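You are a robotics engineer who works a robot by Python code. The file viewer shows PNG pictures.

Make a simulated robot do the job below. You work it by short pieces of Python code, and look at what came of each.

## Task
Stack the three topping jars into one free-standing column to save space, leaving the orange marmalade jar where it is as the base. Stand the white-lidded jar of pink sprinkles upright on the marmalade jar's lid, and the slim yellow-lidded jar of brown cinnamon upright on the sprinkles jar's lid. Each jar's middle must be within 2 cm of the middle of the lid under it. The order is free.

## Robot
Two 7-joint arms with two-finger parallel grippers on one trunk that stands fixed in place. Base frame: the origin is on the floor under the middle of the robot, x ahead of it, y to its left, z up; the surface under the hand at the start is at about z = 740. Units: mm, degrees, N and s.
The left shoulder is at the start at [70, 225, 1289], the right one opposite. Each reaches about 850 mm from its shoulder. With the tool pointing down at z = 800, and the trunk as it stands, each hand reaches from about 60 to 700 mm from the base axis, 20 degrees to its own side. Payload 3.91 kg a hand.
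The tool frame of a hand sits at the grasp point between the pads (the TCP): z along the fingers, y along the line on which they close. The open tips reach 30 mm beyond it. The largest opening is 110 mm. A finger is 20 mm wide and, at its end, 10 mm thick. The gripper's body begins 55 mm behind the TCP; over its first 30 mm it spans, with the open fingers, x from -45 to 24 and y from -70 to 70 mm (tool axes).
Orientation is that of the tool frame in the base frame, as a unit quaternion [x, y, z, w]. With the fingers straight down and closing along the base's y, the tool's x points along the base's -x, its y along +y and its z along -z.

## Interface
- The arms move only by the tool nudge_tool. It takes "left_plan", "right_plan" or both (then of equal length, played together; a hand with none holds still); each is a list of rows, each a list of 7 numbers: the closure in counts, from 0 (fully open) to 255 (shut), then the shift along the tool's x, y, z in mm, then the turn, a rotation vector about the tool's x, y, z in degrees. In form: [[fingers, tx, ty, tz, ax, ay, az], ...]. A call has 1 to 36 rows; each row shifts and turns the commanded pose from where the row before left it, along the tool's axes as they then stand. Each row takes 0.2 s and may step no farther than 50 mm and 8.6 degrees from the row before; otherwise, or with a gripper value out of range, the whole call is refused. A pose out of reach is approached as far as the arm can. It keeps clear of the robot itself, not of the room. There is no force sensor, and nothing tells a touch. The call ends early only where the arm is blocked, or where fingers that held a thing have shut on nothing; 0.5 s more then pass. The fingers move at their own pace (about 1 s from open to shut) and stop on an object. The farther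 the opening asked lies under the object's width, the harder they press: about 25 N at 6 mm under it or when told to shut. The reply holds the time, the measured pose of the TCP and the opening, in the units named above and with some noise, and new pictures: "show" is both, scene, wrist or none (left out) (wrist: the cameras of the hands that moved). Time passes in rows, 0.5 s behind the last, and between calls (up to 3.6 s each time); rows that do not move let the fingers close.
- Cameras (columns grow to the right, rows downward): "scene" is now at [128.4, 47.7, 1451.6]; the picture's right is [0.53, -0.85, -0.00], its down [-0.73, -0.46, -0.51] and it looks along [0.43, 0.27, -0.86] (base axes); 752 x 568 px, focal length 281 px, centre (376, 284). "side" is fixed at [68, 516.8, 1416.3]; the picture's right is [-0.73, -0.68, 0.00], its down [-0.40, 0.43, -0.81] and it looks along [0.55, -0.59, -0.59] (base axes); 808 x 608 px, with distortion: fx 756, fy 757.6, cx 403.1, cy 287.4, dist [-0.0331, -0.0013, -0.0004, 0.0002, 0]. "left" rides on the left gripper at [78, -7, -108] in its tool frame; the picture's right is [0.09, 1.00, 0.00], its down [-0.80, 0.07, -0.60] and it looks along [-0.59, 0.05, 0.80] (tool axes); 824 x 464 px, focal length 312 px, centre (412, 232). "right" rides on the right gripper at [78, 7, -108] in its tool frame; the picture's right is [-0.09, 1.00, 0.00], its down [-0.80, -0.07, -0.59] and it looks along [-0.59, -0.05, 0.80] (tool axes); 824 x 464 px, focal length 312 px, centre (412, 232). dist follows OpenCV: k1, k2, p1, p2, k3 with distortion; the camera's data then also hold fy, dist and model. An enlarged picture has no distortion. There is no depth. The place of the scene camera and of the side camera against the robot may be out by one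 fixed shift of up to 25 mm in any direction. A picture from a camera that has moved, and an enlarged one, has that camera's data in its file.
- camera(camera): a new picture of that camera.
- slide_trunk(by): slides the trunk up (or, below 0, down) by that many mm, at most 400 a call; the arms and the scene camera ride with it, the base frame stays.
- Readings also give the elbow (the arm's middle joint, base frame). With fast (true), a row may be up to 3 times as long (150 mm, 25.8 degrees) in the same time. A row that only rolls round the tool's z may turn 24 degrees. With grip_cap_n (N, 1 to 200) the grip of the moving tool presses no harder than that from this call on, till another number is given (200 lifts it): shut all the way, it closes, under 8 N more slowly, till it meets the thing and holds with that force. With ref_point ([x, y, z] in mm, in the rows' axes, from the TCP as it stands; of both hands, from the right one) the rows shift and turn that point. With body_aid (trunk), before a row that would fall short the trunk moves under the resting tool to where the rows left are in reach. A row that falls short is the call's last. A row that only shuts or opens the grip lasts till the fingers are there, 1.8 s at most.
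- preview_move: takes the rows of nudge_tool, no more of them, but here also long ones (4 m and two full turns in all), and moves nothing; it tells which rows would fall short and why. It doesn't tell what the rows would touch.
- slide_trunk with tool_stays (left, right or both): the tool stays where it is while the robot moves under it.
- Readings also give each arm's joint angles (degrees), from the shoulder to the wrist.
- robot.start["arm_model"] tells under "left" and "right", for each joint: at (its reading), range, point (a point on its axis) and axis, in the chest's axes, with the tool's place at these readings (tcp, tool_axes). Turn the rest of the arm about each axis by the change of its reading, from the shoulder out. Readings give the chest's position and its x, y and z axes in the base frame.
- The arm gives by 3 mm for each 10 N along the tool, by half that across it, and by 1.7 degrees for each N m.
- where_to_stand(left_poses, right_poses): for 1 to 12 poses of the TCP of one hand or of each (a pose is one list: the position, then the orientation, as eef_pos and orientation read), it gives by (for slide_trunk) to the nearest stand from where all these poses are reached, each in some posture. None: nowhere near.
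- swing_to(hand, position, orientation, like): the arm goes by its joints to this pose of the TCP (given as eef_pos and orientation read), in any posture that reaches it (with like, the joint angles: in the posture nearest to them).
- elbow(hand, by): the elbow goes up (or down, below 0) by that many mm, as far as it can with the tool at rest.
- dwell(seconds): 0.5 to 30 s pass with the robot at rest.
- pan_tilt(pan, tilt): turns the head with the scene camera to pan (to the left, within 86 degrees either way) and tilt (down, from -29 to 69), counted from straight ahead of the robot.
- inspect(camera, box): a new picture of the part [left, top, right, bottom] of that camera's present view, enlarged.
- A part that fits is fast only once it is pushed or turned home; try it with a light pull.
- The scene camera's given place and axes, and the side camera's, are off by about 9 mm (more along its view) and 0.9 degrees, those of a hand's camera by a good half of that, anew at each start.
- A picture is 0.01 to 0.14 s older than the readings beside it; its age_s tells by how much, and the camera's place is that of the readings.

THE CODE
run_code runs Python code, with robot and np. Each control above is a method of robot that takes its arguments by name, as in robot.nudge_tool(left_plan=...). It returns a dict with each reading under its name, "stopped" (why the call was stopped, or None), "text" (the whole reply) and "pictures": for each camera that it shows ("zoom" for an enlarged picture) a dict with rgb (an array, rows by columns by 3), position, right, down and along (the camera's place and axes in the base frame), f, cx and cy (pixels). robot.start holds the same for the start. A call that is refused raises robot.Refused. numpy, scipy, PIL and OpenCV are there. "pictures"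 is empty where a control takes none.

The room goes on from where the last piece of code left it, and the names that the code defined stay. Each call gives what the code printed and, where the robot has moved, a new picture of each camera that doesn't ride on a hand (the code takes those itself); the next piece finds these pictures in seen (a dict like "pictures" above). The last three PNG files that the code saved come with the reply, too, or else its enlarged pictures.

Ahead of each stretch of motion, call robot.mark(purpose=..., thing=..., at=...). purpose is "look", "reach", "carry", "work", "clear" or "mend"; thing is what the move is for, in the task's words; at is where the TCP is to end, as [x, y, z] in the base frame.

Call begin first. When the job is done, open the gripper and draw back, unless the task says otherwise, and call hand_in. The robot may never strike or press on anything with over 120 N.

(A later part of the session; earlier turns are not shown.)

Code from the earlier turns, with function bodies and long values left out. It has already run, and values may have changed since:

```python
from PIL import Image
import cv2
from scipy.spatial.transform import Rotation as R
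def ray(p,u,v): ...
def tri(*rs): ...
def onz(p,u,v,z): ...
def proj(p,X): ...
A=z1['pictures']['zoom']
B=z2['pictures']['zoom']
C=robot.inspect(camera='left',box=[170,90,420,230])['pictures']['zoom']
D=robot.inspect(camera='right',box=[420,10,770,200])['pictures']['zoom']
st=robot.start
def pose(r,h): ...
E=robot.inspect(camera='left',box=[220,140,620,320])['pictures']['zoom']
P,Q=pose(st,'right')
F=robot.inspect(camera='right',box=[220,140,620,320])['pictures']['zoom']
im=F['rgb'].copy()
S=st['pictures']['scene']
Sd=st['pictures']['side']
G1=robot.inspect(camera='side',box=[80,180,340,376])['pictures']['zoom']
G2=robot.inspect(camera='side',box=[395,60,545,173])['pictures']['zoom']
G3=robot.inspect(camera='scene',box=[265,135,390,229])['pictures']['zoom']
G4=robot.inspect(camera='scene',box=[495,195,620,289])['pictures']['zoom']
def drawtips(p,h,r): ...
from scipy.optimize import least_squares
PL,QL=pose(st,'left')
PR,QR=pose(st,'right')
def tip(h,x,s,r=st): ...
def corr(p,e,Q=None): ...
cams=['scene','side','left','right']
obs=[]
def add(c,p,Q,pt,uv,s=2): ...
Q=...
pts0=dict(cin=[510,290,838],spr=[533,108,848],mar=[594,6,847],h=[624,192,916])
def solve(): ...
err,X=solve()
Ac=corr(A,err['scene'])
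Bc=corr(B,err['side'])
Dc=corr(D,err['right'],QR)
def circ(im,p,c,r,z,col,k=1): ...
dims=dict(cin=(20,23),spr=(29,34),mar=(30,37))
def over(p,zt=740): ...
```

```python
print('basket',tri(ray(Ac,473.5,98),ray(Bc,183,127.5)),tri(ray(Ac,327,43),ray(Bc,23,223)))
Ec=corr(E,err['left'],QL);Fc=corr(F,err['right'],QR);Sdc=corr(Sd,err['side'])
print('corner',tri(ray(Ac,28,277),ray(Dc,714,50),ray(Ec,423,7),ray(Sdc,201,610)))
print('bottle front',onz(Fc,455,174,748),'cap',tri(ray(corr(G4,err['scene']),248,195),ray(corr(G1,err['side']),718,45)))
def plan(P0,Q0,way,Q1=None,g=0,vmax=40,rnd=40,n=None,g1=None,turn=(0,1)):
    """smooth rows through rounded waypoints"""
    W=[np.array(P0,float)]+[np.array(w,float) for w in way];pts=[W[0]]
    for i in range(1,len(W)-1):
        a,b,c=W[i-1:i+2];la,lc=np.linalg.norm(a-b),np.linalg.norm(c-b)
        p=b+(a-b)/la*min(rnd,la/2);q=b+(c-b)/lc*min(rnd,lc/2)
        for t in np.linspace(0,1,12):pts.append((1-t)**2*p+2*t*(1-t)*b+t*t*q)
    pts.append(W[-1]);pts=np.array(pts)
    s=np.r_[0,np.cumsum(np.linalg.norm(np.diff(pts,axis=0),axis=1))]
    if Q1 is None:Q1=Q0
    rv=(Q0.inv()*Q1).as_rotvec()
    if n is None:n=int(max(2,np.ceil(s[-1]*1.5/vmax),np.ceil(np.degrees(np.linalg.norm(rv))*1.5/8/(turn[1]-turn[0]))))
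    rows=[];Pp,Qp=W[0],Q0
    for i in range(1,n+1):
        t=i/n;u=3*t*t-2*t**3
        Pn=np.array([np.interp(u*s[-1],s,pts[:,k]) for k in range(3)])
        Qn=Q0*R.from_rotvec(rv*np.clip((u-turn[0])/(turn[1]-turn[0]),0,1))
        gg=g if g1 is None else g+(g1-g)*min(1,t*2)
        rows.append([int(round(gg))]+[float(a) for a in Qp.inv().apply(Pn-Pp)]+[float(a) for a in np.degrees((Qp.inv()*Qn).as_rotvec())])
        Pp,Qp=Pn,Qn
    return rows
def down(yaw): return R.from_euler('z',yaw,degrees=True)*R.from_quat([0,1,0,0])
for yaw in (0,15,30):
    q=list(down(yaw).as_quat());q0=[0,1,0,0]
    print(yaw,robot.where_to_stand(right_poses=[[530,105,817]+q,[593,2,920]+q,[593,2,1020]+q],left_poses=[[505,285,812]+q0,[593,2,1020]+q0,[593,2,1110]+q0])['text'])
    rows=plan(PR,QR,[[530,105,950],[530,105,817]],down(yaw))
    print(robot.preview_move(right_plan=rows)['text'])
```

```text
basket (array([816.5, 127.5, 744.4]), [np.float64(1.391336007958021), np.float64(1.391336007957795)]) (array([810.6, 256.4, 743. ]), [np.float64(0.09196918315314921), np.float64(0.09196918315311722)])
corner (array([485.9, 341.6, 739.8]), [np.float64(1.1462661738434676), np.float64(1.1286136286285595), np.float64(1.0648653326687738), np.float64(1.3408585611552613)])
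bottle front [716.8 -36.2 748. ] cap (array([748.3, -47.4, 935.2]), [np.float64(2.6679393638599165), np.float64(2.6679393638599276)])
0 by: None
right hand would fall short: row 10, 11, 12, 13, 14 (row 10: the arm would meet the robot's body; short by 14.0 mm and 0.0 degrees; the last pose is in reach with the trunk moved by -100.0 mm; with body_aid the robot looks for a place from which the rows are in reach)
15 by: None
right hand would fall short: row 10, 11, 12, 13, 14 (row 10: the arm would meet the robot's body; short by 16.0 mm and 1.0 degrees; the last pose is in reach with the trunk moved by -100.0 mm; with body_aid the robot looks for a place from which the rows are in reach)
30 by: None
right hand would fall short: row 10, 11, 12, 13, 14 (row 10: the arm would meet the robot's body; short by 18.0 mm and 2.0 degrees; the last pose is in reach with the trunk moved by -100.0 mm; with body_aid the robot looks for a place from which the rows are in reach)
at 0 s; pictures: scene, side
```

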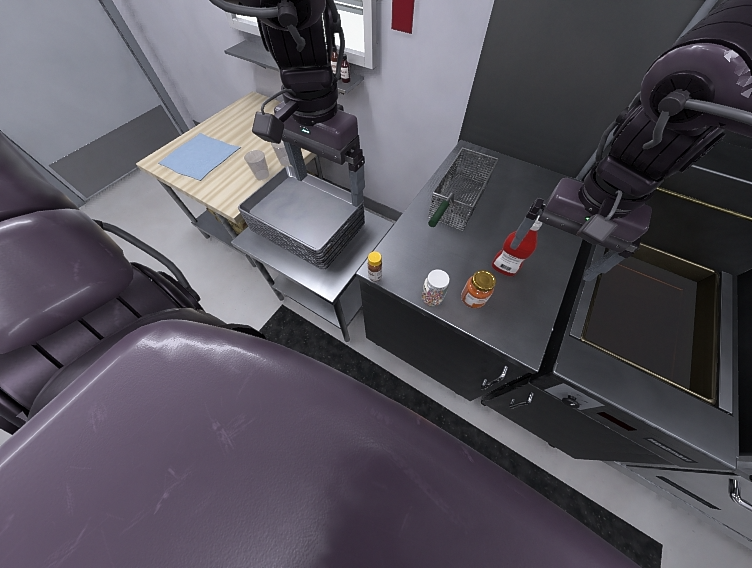

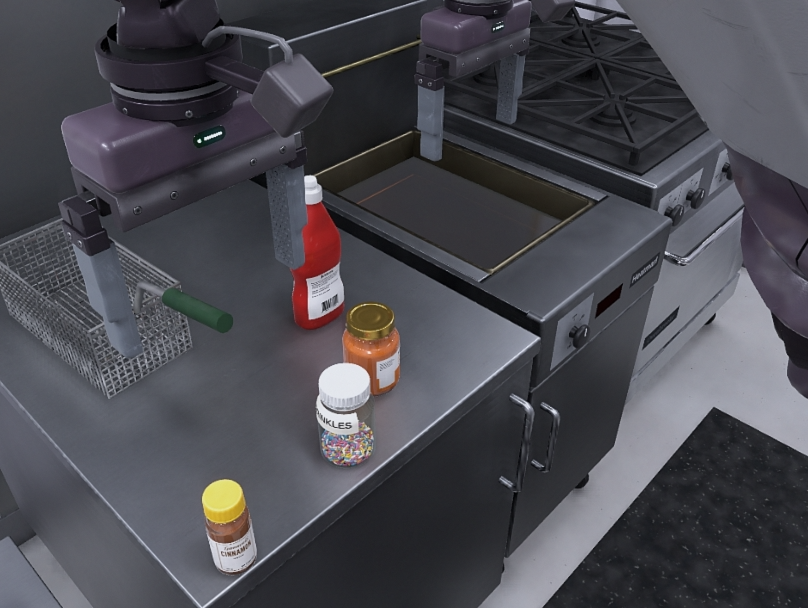

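```python
q0=[0,1,0,0]
for h,ps in (('right',[[530,105,817],[593,2,920],[593,2,1020]]),('left',[[530,105,817],[593,2,920],[505,285,812],[593,2,1025],[593,2,1060],[593,2,1110]])):
    for p in ps:
        print(h,p,[robot.where_to_stand(**{h+'_poses':[p+list(down(y).as_quat())]})['text'] for y in(0,-30,30)])
for yaw in (0,-25,25):
    print('yaw',yaw)
    rows=plan(PL,QL,[[530,105,950],[530,105,817]],down(yaw),n=8)+plan([530,105,817],down(yaw),[[530,105,950],[593,2,950],[593,2,920]],n=6)+plan([593,2,920],down(yaw),[[593,2,1020],[505,285,950],[505,285,812]],n=8)+plan([505,285,812],down(yaw),[[505,285,1055],[593,2,1055],[593,2,1025]],n=8)+plan([593,2,1025],down(yaw),[[593,2,1110]],n=4)
    print(robot.preview_move(left_plan=rows)['text'])
```

```text
right [530, 105, 817] ['by: -300.0', 'by: None', 'by: -300.0']
right [593, 2, 920] ['by: -100.0', 'by: -100.0', 'by: -100.0']
right [593, 2, 1020] ['by: 0.0', 'by: 0.0', 'by: 0.0']
left [530, 105, 817] ['by: -100.0', 'by: -100.0', 'by: -100.0']
left [593, 2, 920] ['by: -100.0', 'by: -100.0', 'by: 0.0']
left [505, 285, 812] ['by: 0.0', 'by: 0.0', 'by: 0.0']
left [593, 2, 1025] ['by: 0.0', 'by: 0.0', 'by: 100.0']
left [593, 2, 1060] ['by: 100.0', 'by: 100.0', 'by: None']
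left [593, 2, 1110] ['by: 100.0', 'by: 100.0', 'by: None']
yaw 0
left hand would fall short: row 4, 5, 6, 7, 8, 9, 10, 11, 12, 13, 14, 15, 16, 17, 18, 19, 20, 21, 22, 23, 24, 27, 28, 29, 30, 31, 32, 33, 34 (row 4: joint 1, 2 at its end (1 is at the shoulder); short by 4.0 mm and 0.0 degrees; the last pose is in reach with the trunk moved by 100.0 mm; with body_aid the robot looks for a place from which the rows are in reach)
yaw -25
left hand would fall short: row 4, 5, 6, 7, 8, 9, 10, 11, 12, 13, 14, 15, 16, 17, 18, 19, 20, 21, 22, 23, 24, 27, 28, 29, 30, 31, 32, 33, 34 (row 4: joint 1, 2 at its end (1 is at the shoulder); short by 4.0 mm and 0.0 degrees; the last pose is in reach with the trunk moved by 100.0 mm; with body_aid the robot looks for a place from which the rows are in reach)
yaw 25
left hand would fall short: row 5, 6, 7, 8, 9, 10, 11, 12, 13, 14, 15, 16, 17, 18, 19, 20, 21, 22, 23, 24, 27, 28, 29, 30, 31, 32, 33, 34 (row 5: joint 1, 2 at its end (1 is at the shoulder); short by 85.0 mm and 4.0 degrees; the last pose is in reach with the trunk moved by 100.0 mm; with body_aid the robot looks for a place from which the rows are in reach)
at 0 s; pictures: scene, side
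```

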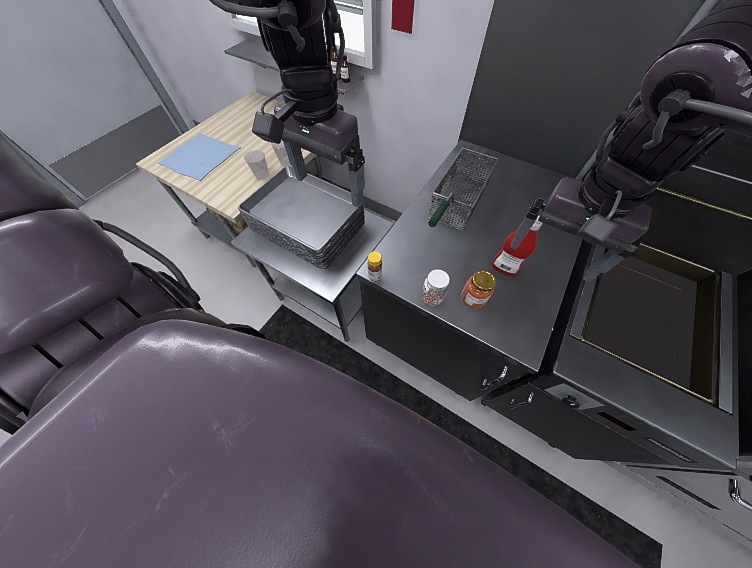

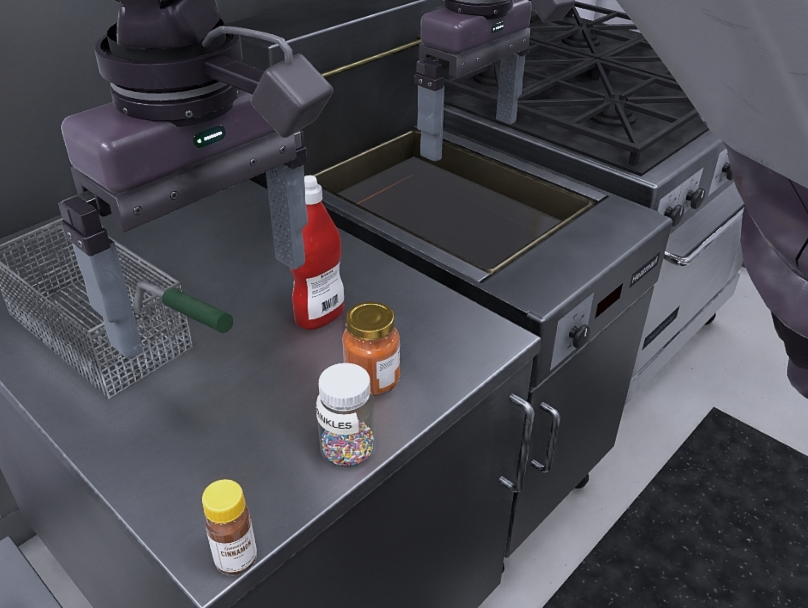

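```python
def ori(yaw,pitch): return R.from_euler('z',yaw,degrees=True)*R.from_euler('y',-pitch,degrees=True)*R.from_quat([0,1,0,0])
print(ori(0,30).apply([0,0,1]))
for pitch in (25,40,55):
  for yaw in (15,35,50):
    Q=ori(yaw,pitch);zt=Q.apply([0,0,1]);g=np.array([530,105,815.]);p=np.array([593,2,921.])
    rows=plan(PR,QR,[g-100*zt,g],Q,n=14)+plan(g,Q,[[530,105,950],[593,2,950],p],n=10)+plan(p,Q,[p-100*zt,[430,-220,1050]],n=10)
    print('R',pitch,yaw,robot.preview_move(right_plan=rows)['text'][:230])
for pitch in (25,40,55):
  for yaw in (0,-20,-40):
    Q=ori(yaw,pitch);zt=Q.apply([0,0,1]);g=np.array([505,285,808.]);p=np.array([593,2,1023.])
    rows=plan(PL,QL,[g-100*zt,g],Q,n=14)+plan(g,Q,[[505,285,1050],[593,2,1050],p],n=16)+plan(p,Q,[p-100*zt],n=5)
    print('L',pitch,yaw,robot.preview_move(left_plan=rows)['text'][:260])
```

```text
[ 0.5  0.  -0.9]
R 25 15 every row is in reach
R 25 35 every row is in reach
R 25 50 every row is in reach
R 40 15 every row is in reach
R 40 35 every row is in reach
R 40 50 every row is in reach
R 55 15 every row is in reach
R 55 35 every row is in reach
R 55 50 every row is in reach
L 25 0 left hand would fall short: row 11, 12, 13, 14, 15, 16, 17, 25, 26, 27, 28, 29, 30, 31, 32, 33, 34, 35 (row 11: joint 1, 2 at its end (1 is at the shoulder); short by 19.0 mm and 1.0 degrees; the last pose is in reach with the trunk moved by -300.0 mm; with bo
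L 25 -20 left hand would fall short: row 11, 12, 13, 14, 15, 16, 17, 25, 26, 27, 28, 29, 30, 31, 32, 33, 34, 35 (row 11: joint 1, 2 at its end (1 is at the shoulder); short by 11.0 mm and 1.0 degrees; another posture of the arm reaches the last pose; with body_aid the 
L 25 -40 left hand would fall short: row 11, 12, 13, 14, 15, 16, 17, 26, 27, 28, 29, 30, 31, 32, 33, 34, 35 (row 11: joint 1, 2 at its end (1 is at the shoulder); short by 11.0 mm and 1.0 degrees; another posture of the arm reaches the last pose; with body_aid the robo
L 40 0 left hand would fall short: row 11, 12, 13, 14, 15, 16, 17, 25, 26, 27, 28, 29, 30, 31, 32, 33, 34, 35 (row 11: joint 1, 2 at its end (1 is at the shoulder); short by 32.0 mm and 3.0 degrees; another posture of the arm reaches the last pose; with body_aid the 
L 40 -20 left hand would fall short: row 11, 12, 13, 14, 15, 16, 17, 26, 27, 28, 29, 30, 31, 32, 33, 34, 35 (row 11: joint 1 at its end (1 is at the shoulder); short by 25.0 mm and 3.0 degrees; another posture of the arm reaches the last pose; with body_aid the robot l
L 40 -40 left hand would fall short: row 11, 12, 13, 14, 15, 16, 17, 27, 28, 29, 30, 31, 32 (row 11: joint 1 at its end (1 is at the shoulder); short by 24.0 mm and 3.0 degrees; another posture of the arm reaches the last pose; with body_aid the robot looks for a place
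L 55 0 left hand would fall short: row 10, 11, 12, 13, 14, 15, 16, 17, 18, 25, 26, 27, 28, 29, 30, 31, 32, 33, 34, 35 (row 10: joint 1 at its end (1 is at the shoulder); short by 31.0 mm and 4.0 degrees; another posture of the arm reaches the last pose; with body_aid
L 55 -20 every row is in reach
L 55 -40 every row is in reach
at 0 s; pictures: scene, side
```

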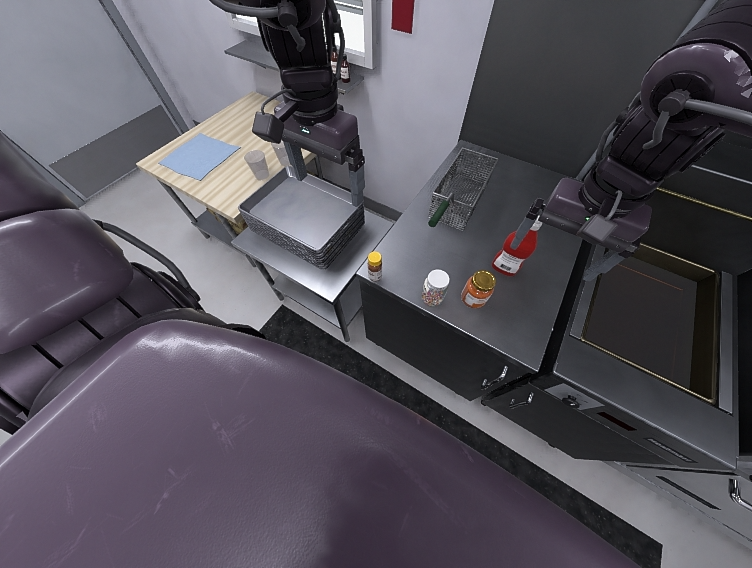

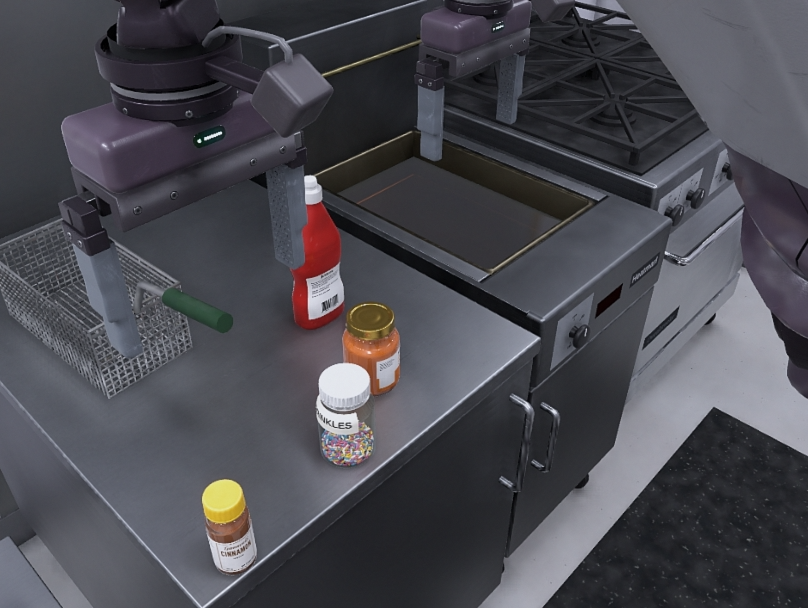

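```python
QS=ori(20,45);zs=QS.apply([0,0,1])
gS=np.array([530.3,104.6,808])-9*zs
def cnt(w): return int(round(255*(1-w/110)))
pre=gS-85*zs
rows=plan(PR,QR,[gS-150*zs,pre],QS,g=0,g1=cnt(90),vmax=42,rnd=60,turn=(0,.9))
rest=plan(pre,QS,[gS],n=4)+plan(gS,QS,[gS+[0,0,135],gS+[62,-102,135],gS+[62,-102,105]],n=10)
pv=robot.preview_move(right_plan=rows+rest)['text'];print(len(rows),pv)
assert 'every row' in pv
robot.mark(purpose='reach',thing='white-lidded jar of pink sprinkles',at=[float(a) for a in gS])
r=robot.nudge_tool(right_plan=rows,show='wrist');print(r['text'],pre)
cmdR=pre.copy()
W1=r['pictures']['right'];P1,Q1=pose(r,'right');r1=r
dims=dict(cin=(19,21),spr=(28,32),mar=(29,36))
Image.fromarray(over(corr(W1,err['right'],Q1),743)).save('w.png')
```

```text
12 every row is in reach
time: 3.4
left_eef_pos: [406.4, 313.3, 1170.1]
left_orientation: [0.0, 1.0, -0.001, -0.002]
left_gripper_width: 109.8
left_joint angles: [-14.2, 132.4, 23.2, 119.3, -70.2, 36.7, 140.1]
left_elbow: [139.8, 441.5, 1486.6]
right_eef_pos: [467.1, 81.4, 873.8]
right_orientation: [-0.162, 0.909, 0.067, 0.378]
right_gripper_width: 90.1
right_joint angles: [78.9, 7.2, -120.9, 96.2, -31.7, -54.3, 141.5]
right_elbow: [361.3, -244.9, 1221.1]
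right joints allow a turn about the tool's z of: [180.0, -100.0]
trunk travel left (down, up): [-784.0, 156.0]
chest position: [4.3, 0.9, 1290.0]
chest axes: [[1.0, 0.0, -0.0032], [0.0, 1.0, -0.0014], [0.0032, 0.0014, 1.0]]
head pan, tilt: [32.2, 59.3] [467.8  81.9 874.5]
at 3 s; pictures: scene, side, w.png
```

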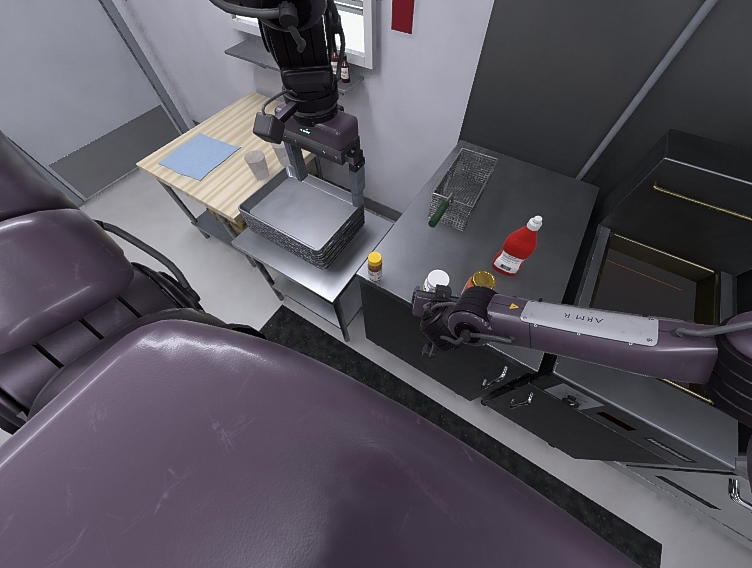

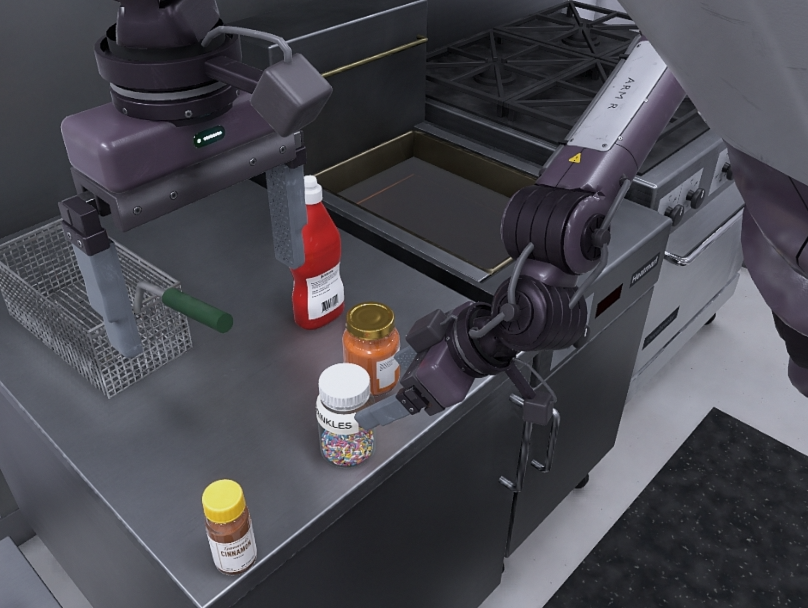

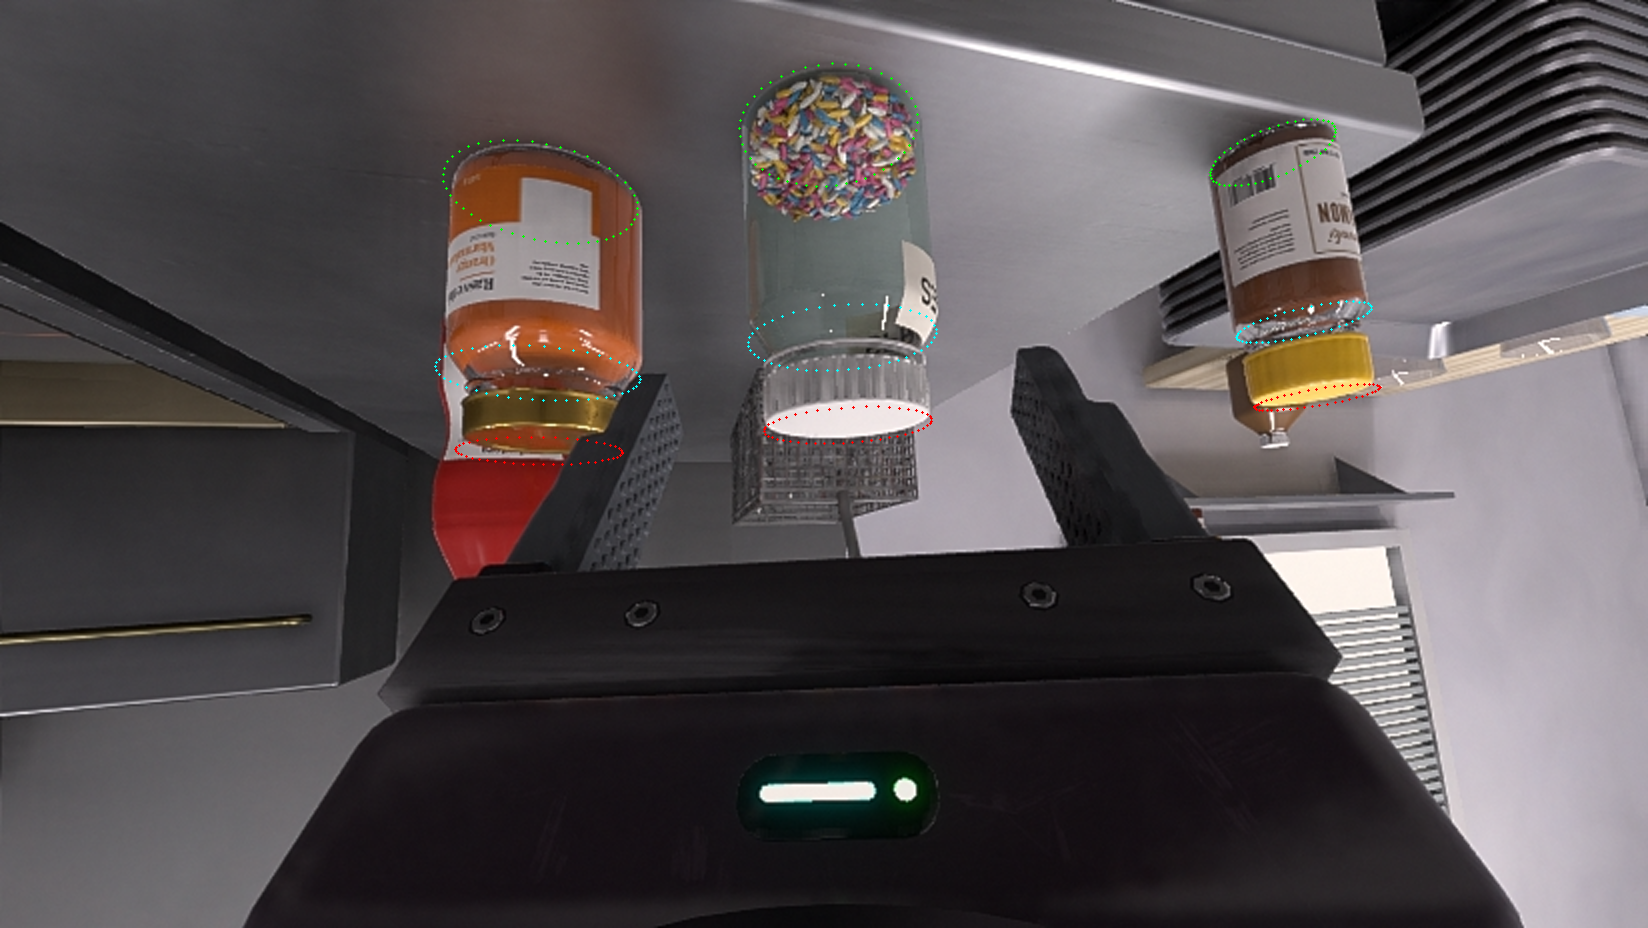

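```python
H1=robot.inspect(camera='right',box=[150,20,530,234])['pictures']['zoom']
H2=robot.inspect(camera='right',box=[500,40,820,220])['pictures']['zoom']
for k,uv in dict(spr=(846,418),mar=(538,439),cin=(1316,394)).items(): add('right',W1,Q1,k,np.array(uv)/2,1)
for x,s,uv in((10,-1,(666,374)),(-10,-1,(684,432)),(10,1,(1018,349)),(-10,1,(1011,412))): add('right',W1,Q1,tip('right',x,s,r1),np.array(uv)/2,1.5)
err,X=solve()
dims=dict(cin=(18.5,19),spr=(28,30),mar=(28,32))
Image.fromarray(over(corr(H1,err['right'],Q1),742)).save('w.png')
Image.fromarray(over(corr(H2,err['right'],Q1),742)).save('w2.png')
Ac=corr(A,err['scene']);Bc=corr(B,err['side'])
print('basket',tri(ray(Ac,473.5,98),ray(Bc,183,127.5)),tri(ray(Ac,327,43),ray(Bc,23,223)))
```

```text
cost 16.954627840865527 max 1.862867893186952
{'scene': array([-4.2, -9. , 27.9, -0.1,  0.6, -0.2]), 'side': array([  1.7, -13.4,   7.8,  -0.2,   0.5,   0.5]), 'left': array([ 3. , -1.4,  5.2,  0. , -0. , -0. ]), 'right': array([ 4.1, -3.2, -5.2,  0.5,  0.3, -0.3])}
{'cin': array([504.4, 285.6, 842.8]), 'spr': array([530.2, 104.2, 849.1]), 'mar': array([593.8,   0.7, 844.1]), 'h': array([624.2, 183.3, 923.6])}
[[0.9 0.9 0.8]
 [1.  0.7 0.7]
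 [1.3 0.8 0.9]
 [1.2 0.8 1.1]]
basket (array([818.8, 127. , 738. ]), [np.float64(1.1602569023547962), np.float64(1.160256902354762)]) (array([813.1, 256.7, 736.3]), [np.float64(0.1805727069088521), np.float64(0.18057270690872745)])
at 3 s; pictures: w.png, w2.png
```

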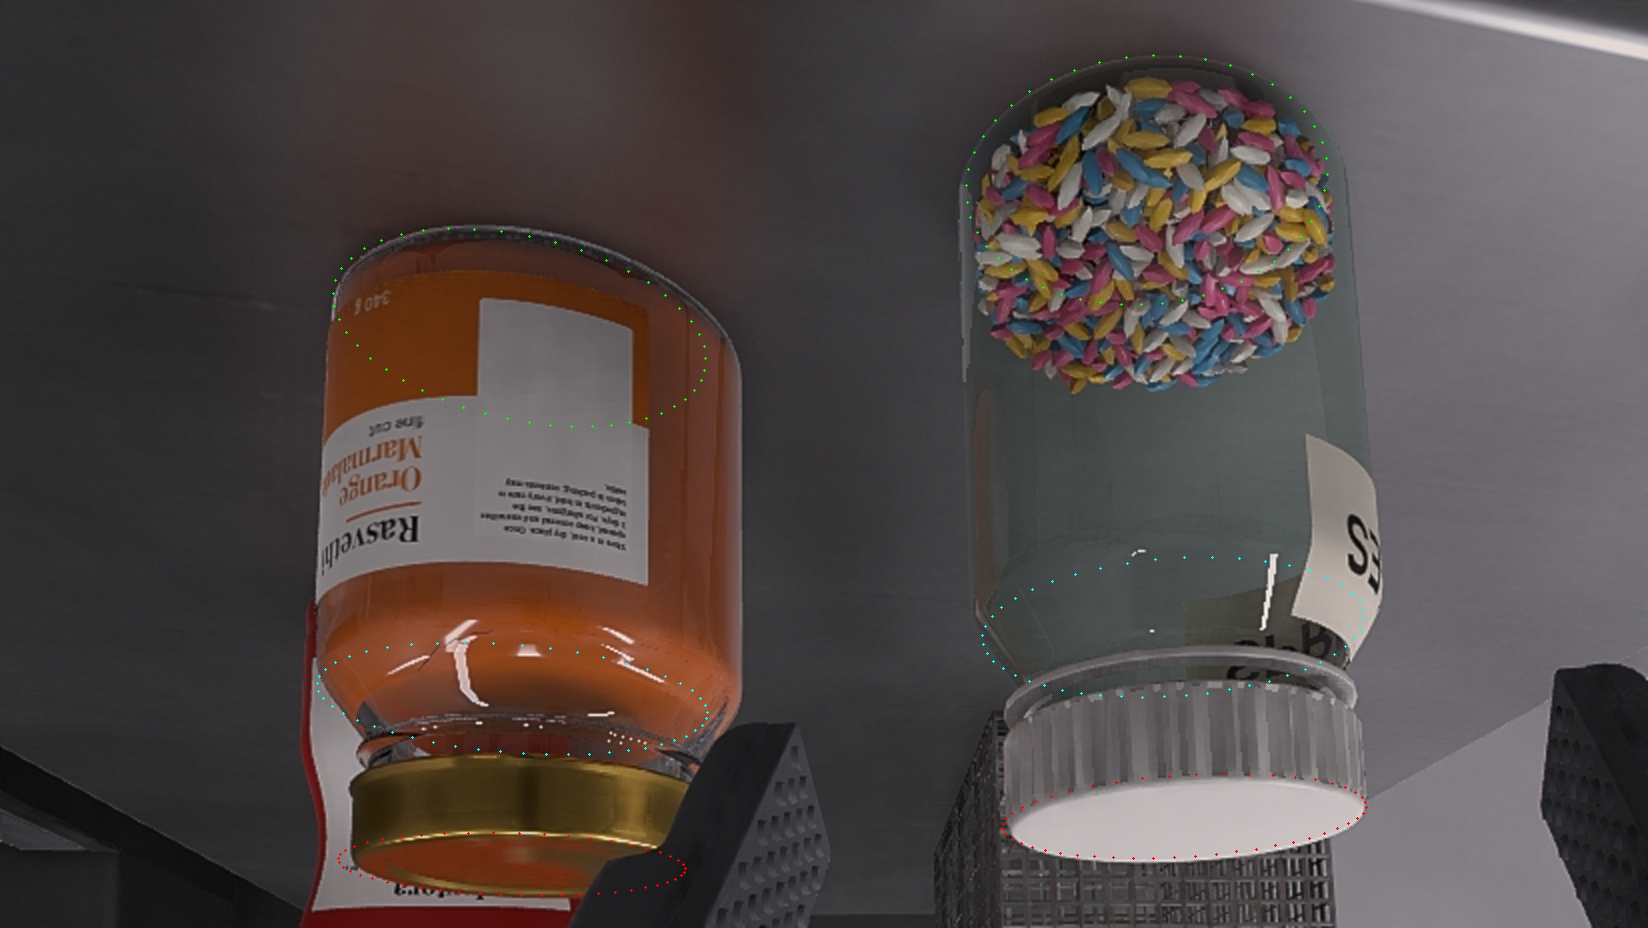

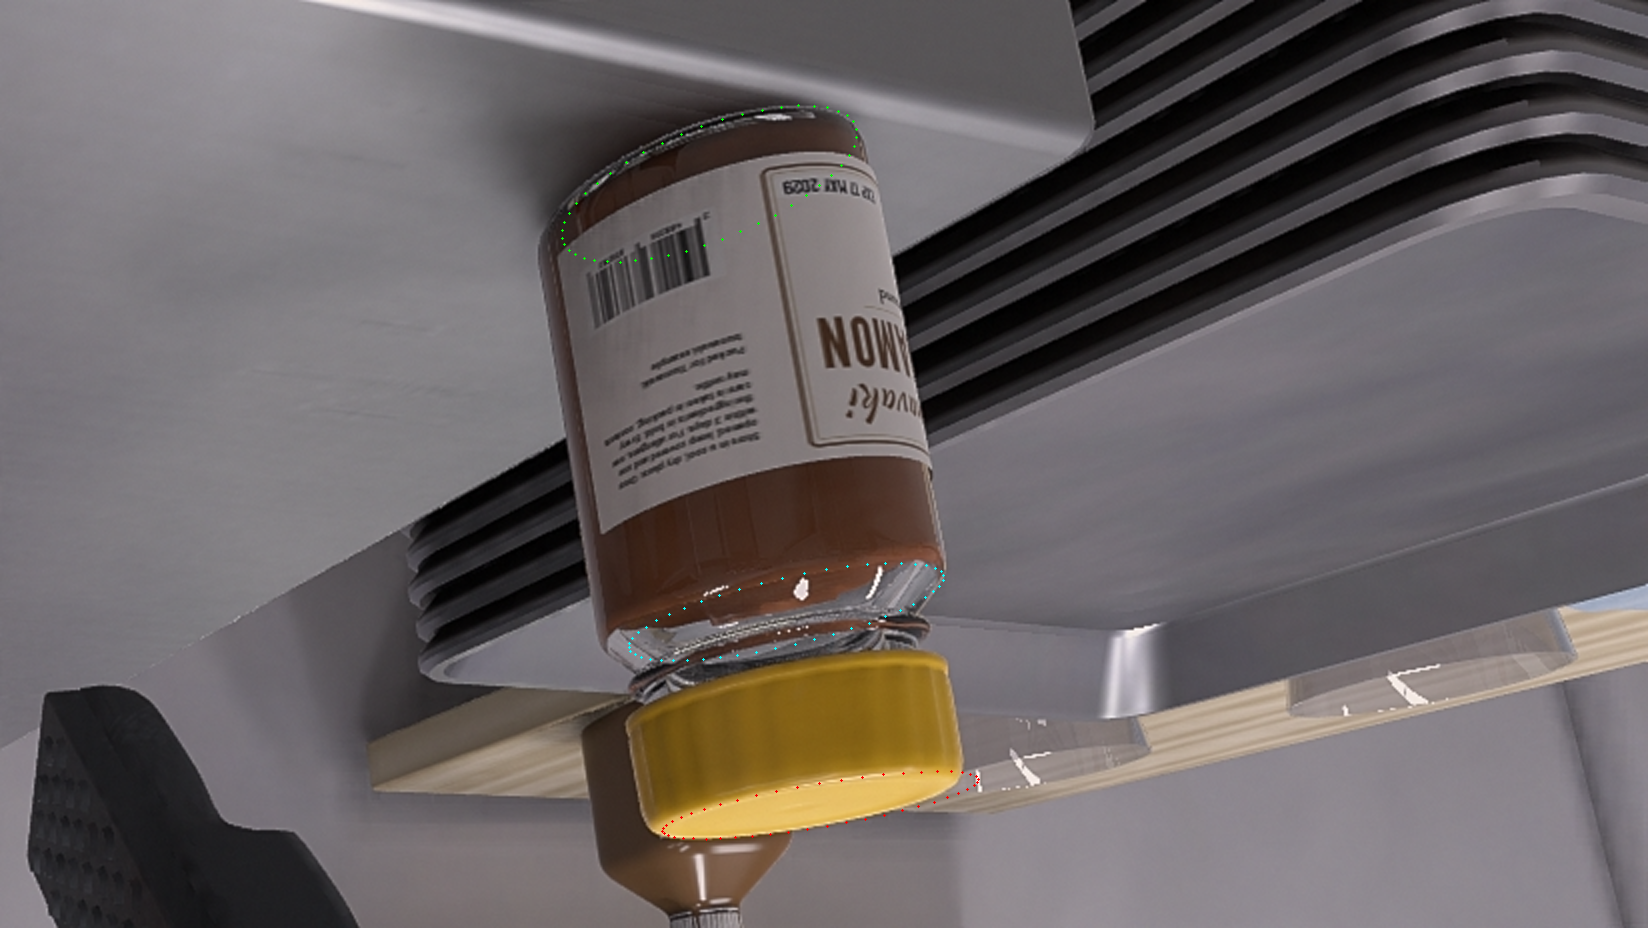

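```python
gS=np.array([530.2,104.5,804])-9*zs
rows=plan(cmdR,QS,[gS],g=cnt(90),vmax=24)+[[255,0,0,0,0,0,0]]
robot.mark(purpose='reach',thing='white-lidded jar of pink sprinkles',at=[float(a) for a in gS])
r=robot.nudge_tool(right_plan=rows,show='wrist',grip_cap_n=20);print(r['text'],gS)
cmdR=gS.copy();rg=r;W2=r['pictures']['right'];P2,Q2=pose(r,'right')
Image.fromarray(over(corr(W2,err['right'],Q2),742)).save('w.png')
Z=robot.inspect(camera='side',box=[270,290,490,480])['pictures']['zoom'];Image.fromarray(over(corr(Z,err['side']),742)).save('z.png')
```

```text
time: 6.5
left_eef_pos: [406.3, 313.3, 1170.1]
left_orientation: [0.0, 1.0, -0.001, -0.002]
left_gripper_width: 109.8
left_joint angles: [-14.1, 132.4, 23.2, 119.3, -70.3, 36.7, 140.1]
left_elbow: [138.1, 438.4, 1486.2]
right_eef_pos: [523.3, 101.9, 808.7]
right_orientation: [-0.161, 0.91, 0.066, 0.377]
right_gripper_width: 64.1
right_joint angles: [71.7, -0.2, -125.0, 74.1, -19.6, -44.1, 131.5]
right_elbow: [351.0, -208.7, 1182.5]
right joints allow a turn about the tool's z of: [160.0, -330.0]
trunk travel left (down, up): [-784.0, 156.0]
chest position: [4.4, 1.0, 1289.5]
chest axes: [[1.0, 0.0, -0.0033], [0.0, 1.0, -0.0015], [0.0033, 0.0015, 1.0]]
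head pan, tilt: [32.2, 59.3] [524.2 102.3 810.4]
at 7 s; pictures: scene, side, w.png, z.png
```

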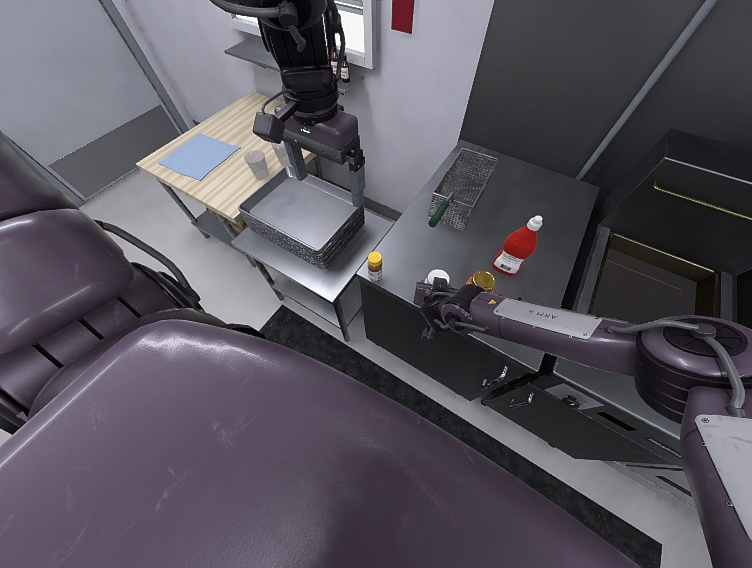

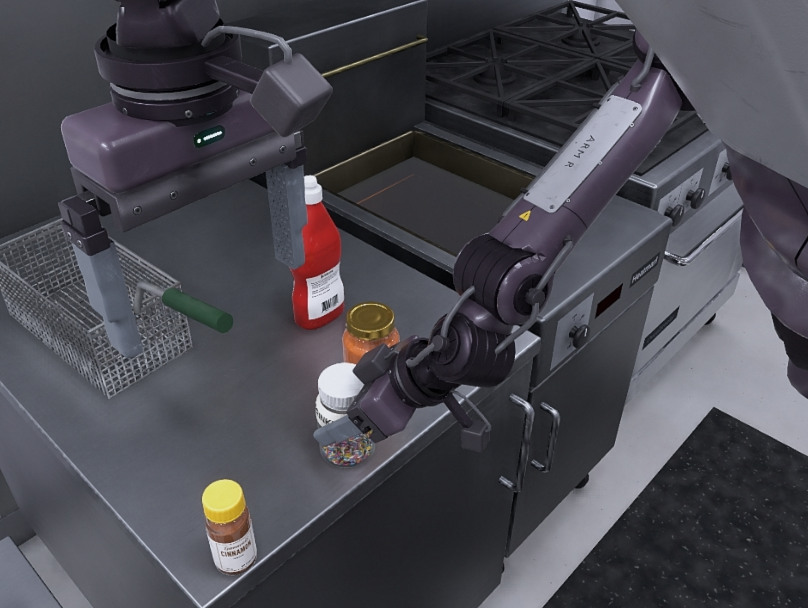

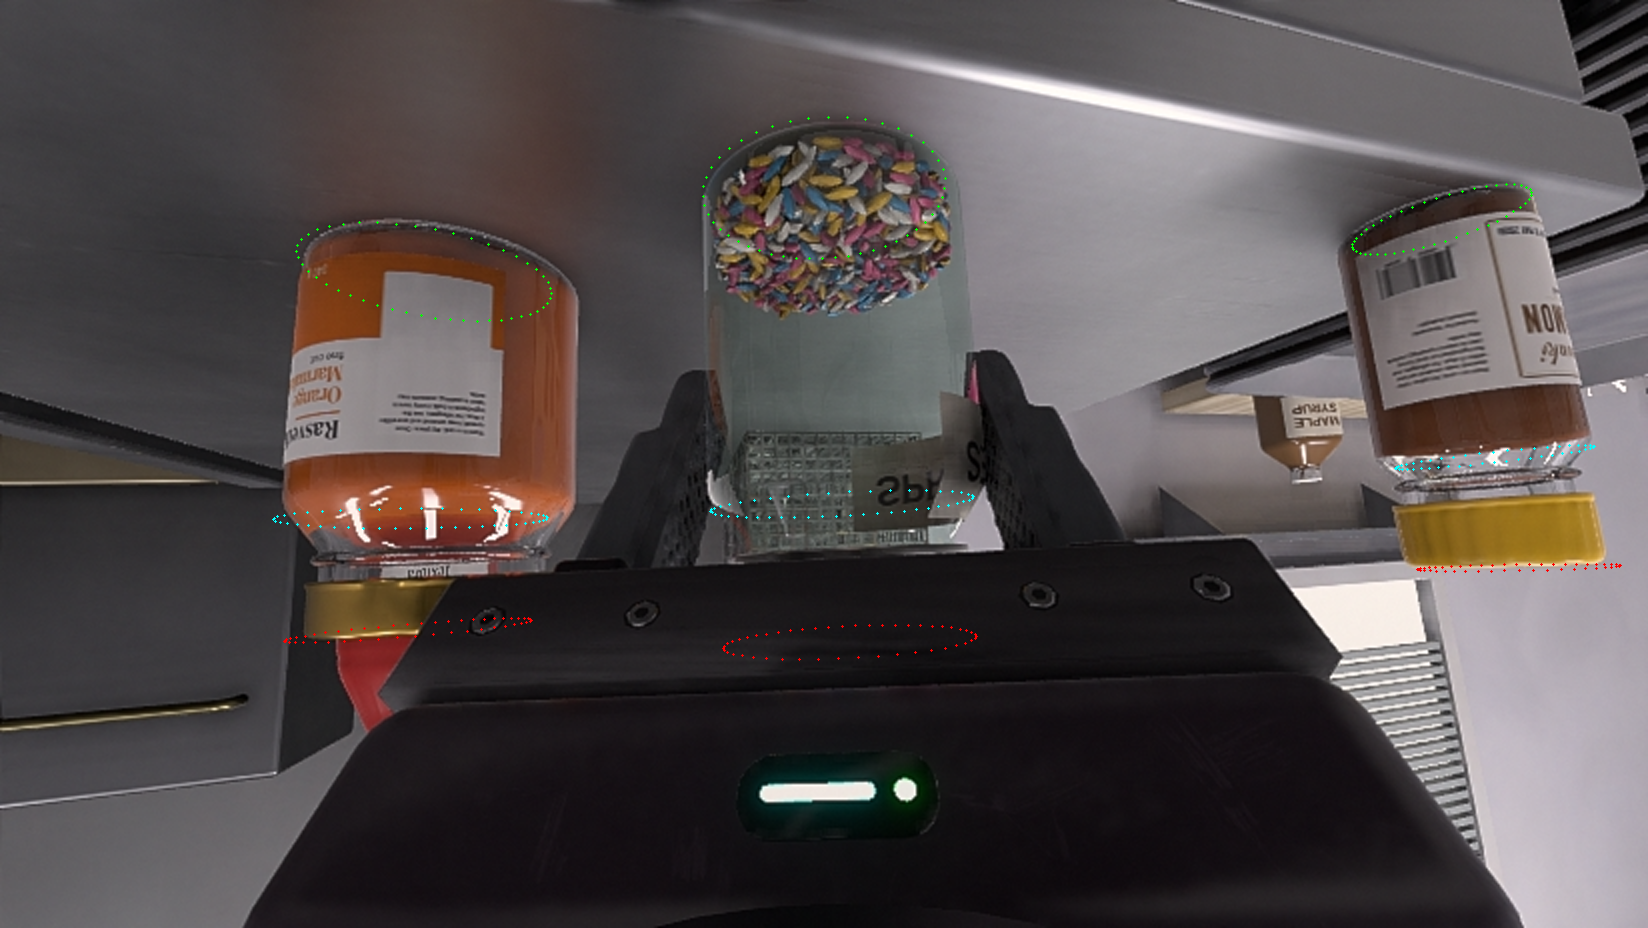

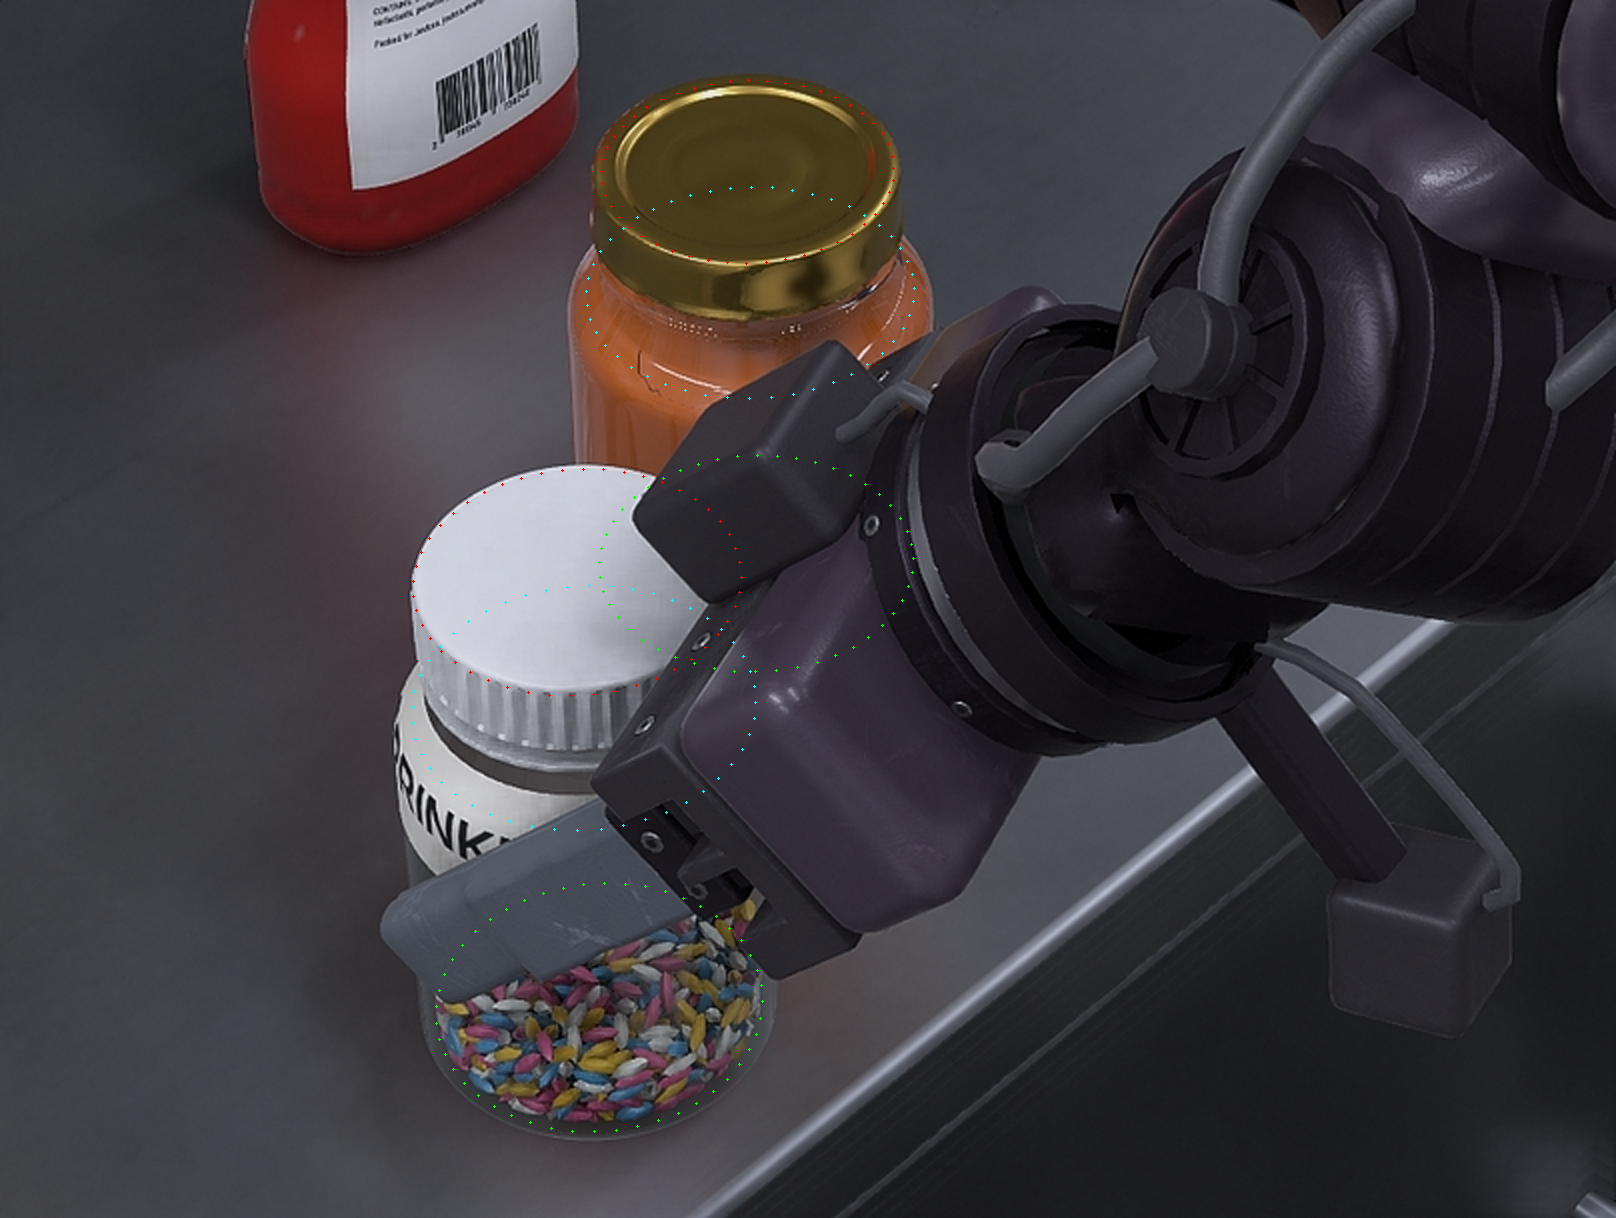

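```python
dS=np.array([63.3,-102.3,0])
hov=gS+dS+[0,0,114]
rows=plan(cmdR,QS,[gS+[0,0,138],gS+dS+[0,0,138],hov],g=255,vmax=32,rnd=45)
pv=robot.preview_move(right_plan=rows)['text'];print(len(rows),pv);assert 'every row' in pv
robot.mark(purpose='carry',thing='white-lidded jar of pink sprinkles',at=[float(a) for a in gS+dS+[0,0,103]])
r=robot.nudge_tool(right_plan=rows,show='wrist');print(r['text'],hov)
cmdR=hov.copy();W3=r['pictures']['right'];P3,Q3=pose(r,'right')
def held(pt,Pa,Qa,Pb,Qb): return Pb+Qb.apply(Qa.inv().apply(np.array(pt)-Pa))
bot=held([530.2,104.8,741],P2,Q2,P3,Q3);top=held([530.2,104.8,849.3],P2,Q2,P3,Q3);print(bot,top)
def ov(p,cs):
    im=cv2.resize(p['rgb'],None,fx=2,fy=2,interpolation=cv2.INTER_CUBIC)
    for c,rad,col in cs: circ(im,p,c,rad,c[2],col,2)
    return Image.fromarray(im)
M=np.array([593.5,2.5,844.3])
cs=[(bot,30,(0,255,0)),(top,28,(0,255,255)),(M,28,(255,0,0))]
Zw=robot.inspect(camera='right',box=[250,0,590,191])['pictures']['zoom']
ov(corr(Zw,err['right'],Q3),cs).save('w.png')
Z=robot.inspect(camera='side',box=[270,200,490,400])['pictures']['zoom'];ov(corr(Z,err['side']),cs).save('z.png')
```

```text
13 every row is in reach
time: 9.4
left_eef_pos: [406.6, 313.4, 1170.0]
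left_orientation: [0.0, 1.0, -0.001, -0.002]
left_gripper_width: 109.8
left_joint angles: [-13.9, 132.4, 23.1, 119.2, -70.4, 36.9, 140.0]
left_elbow: [139.0, 438.4, 1486.5]
right_eef_pos: [585.5, 0.0, 923.5]
right_orientation: [-0.161, 0.91, 0.065, 0.377]
right_gripper_width: 64.1
right_joint angles: [85.4, 22.6, -116.5, 92.7, -26.8, -37.4, 125.9]
right_elbow: [353.1, -326.2, 1257.1]
right joints allow a turn about the tool's z of: [180.0, -330.0]
trunk travel left (down, up): [-784.0, 156.0]
chest position: [4.4, 2.1, 1288.2]
chest axes: [[1.0, 0.0, -0.0037], [0.0, 1.0, -0.0012], [0.0037, 0.0012, 1.0]]
head pan, tilt: [32.2, 59.3] [587.5   0.  924.4]
[592.4   2.8 855.8] [592.4   3.  964.1]
at 9 s; pictures: scene, side, w.png, z.png
```

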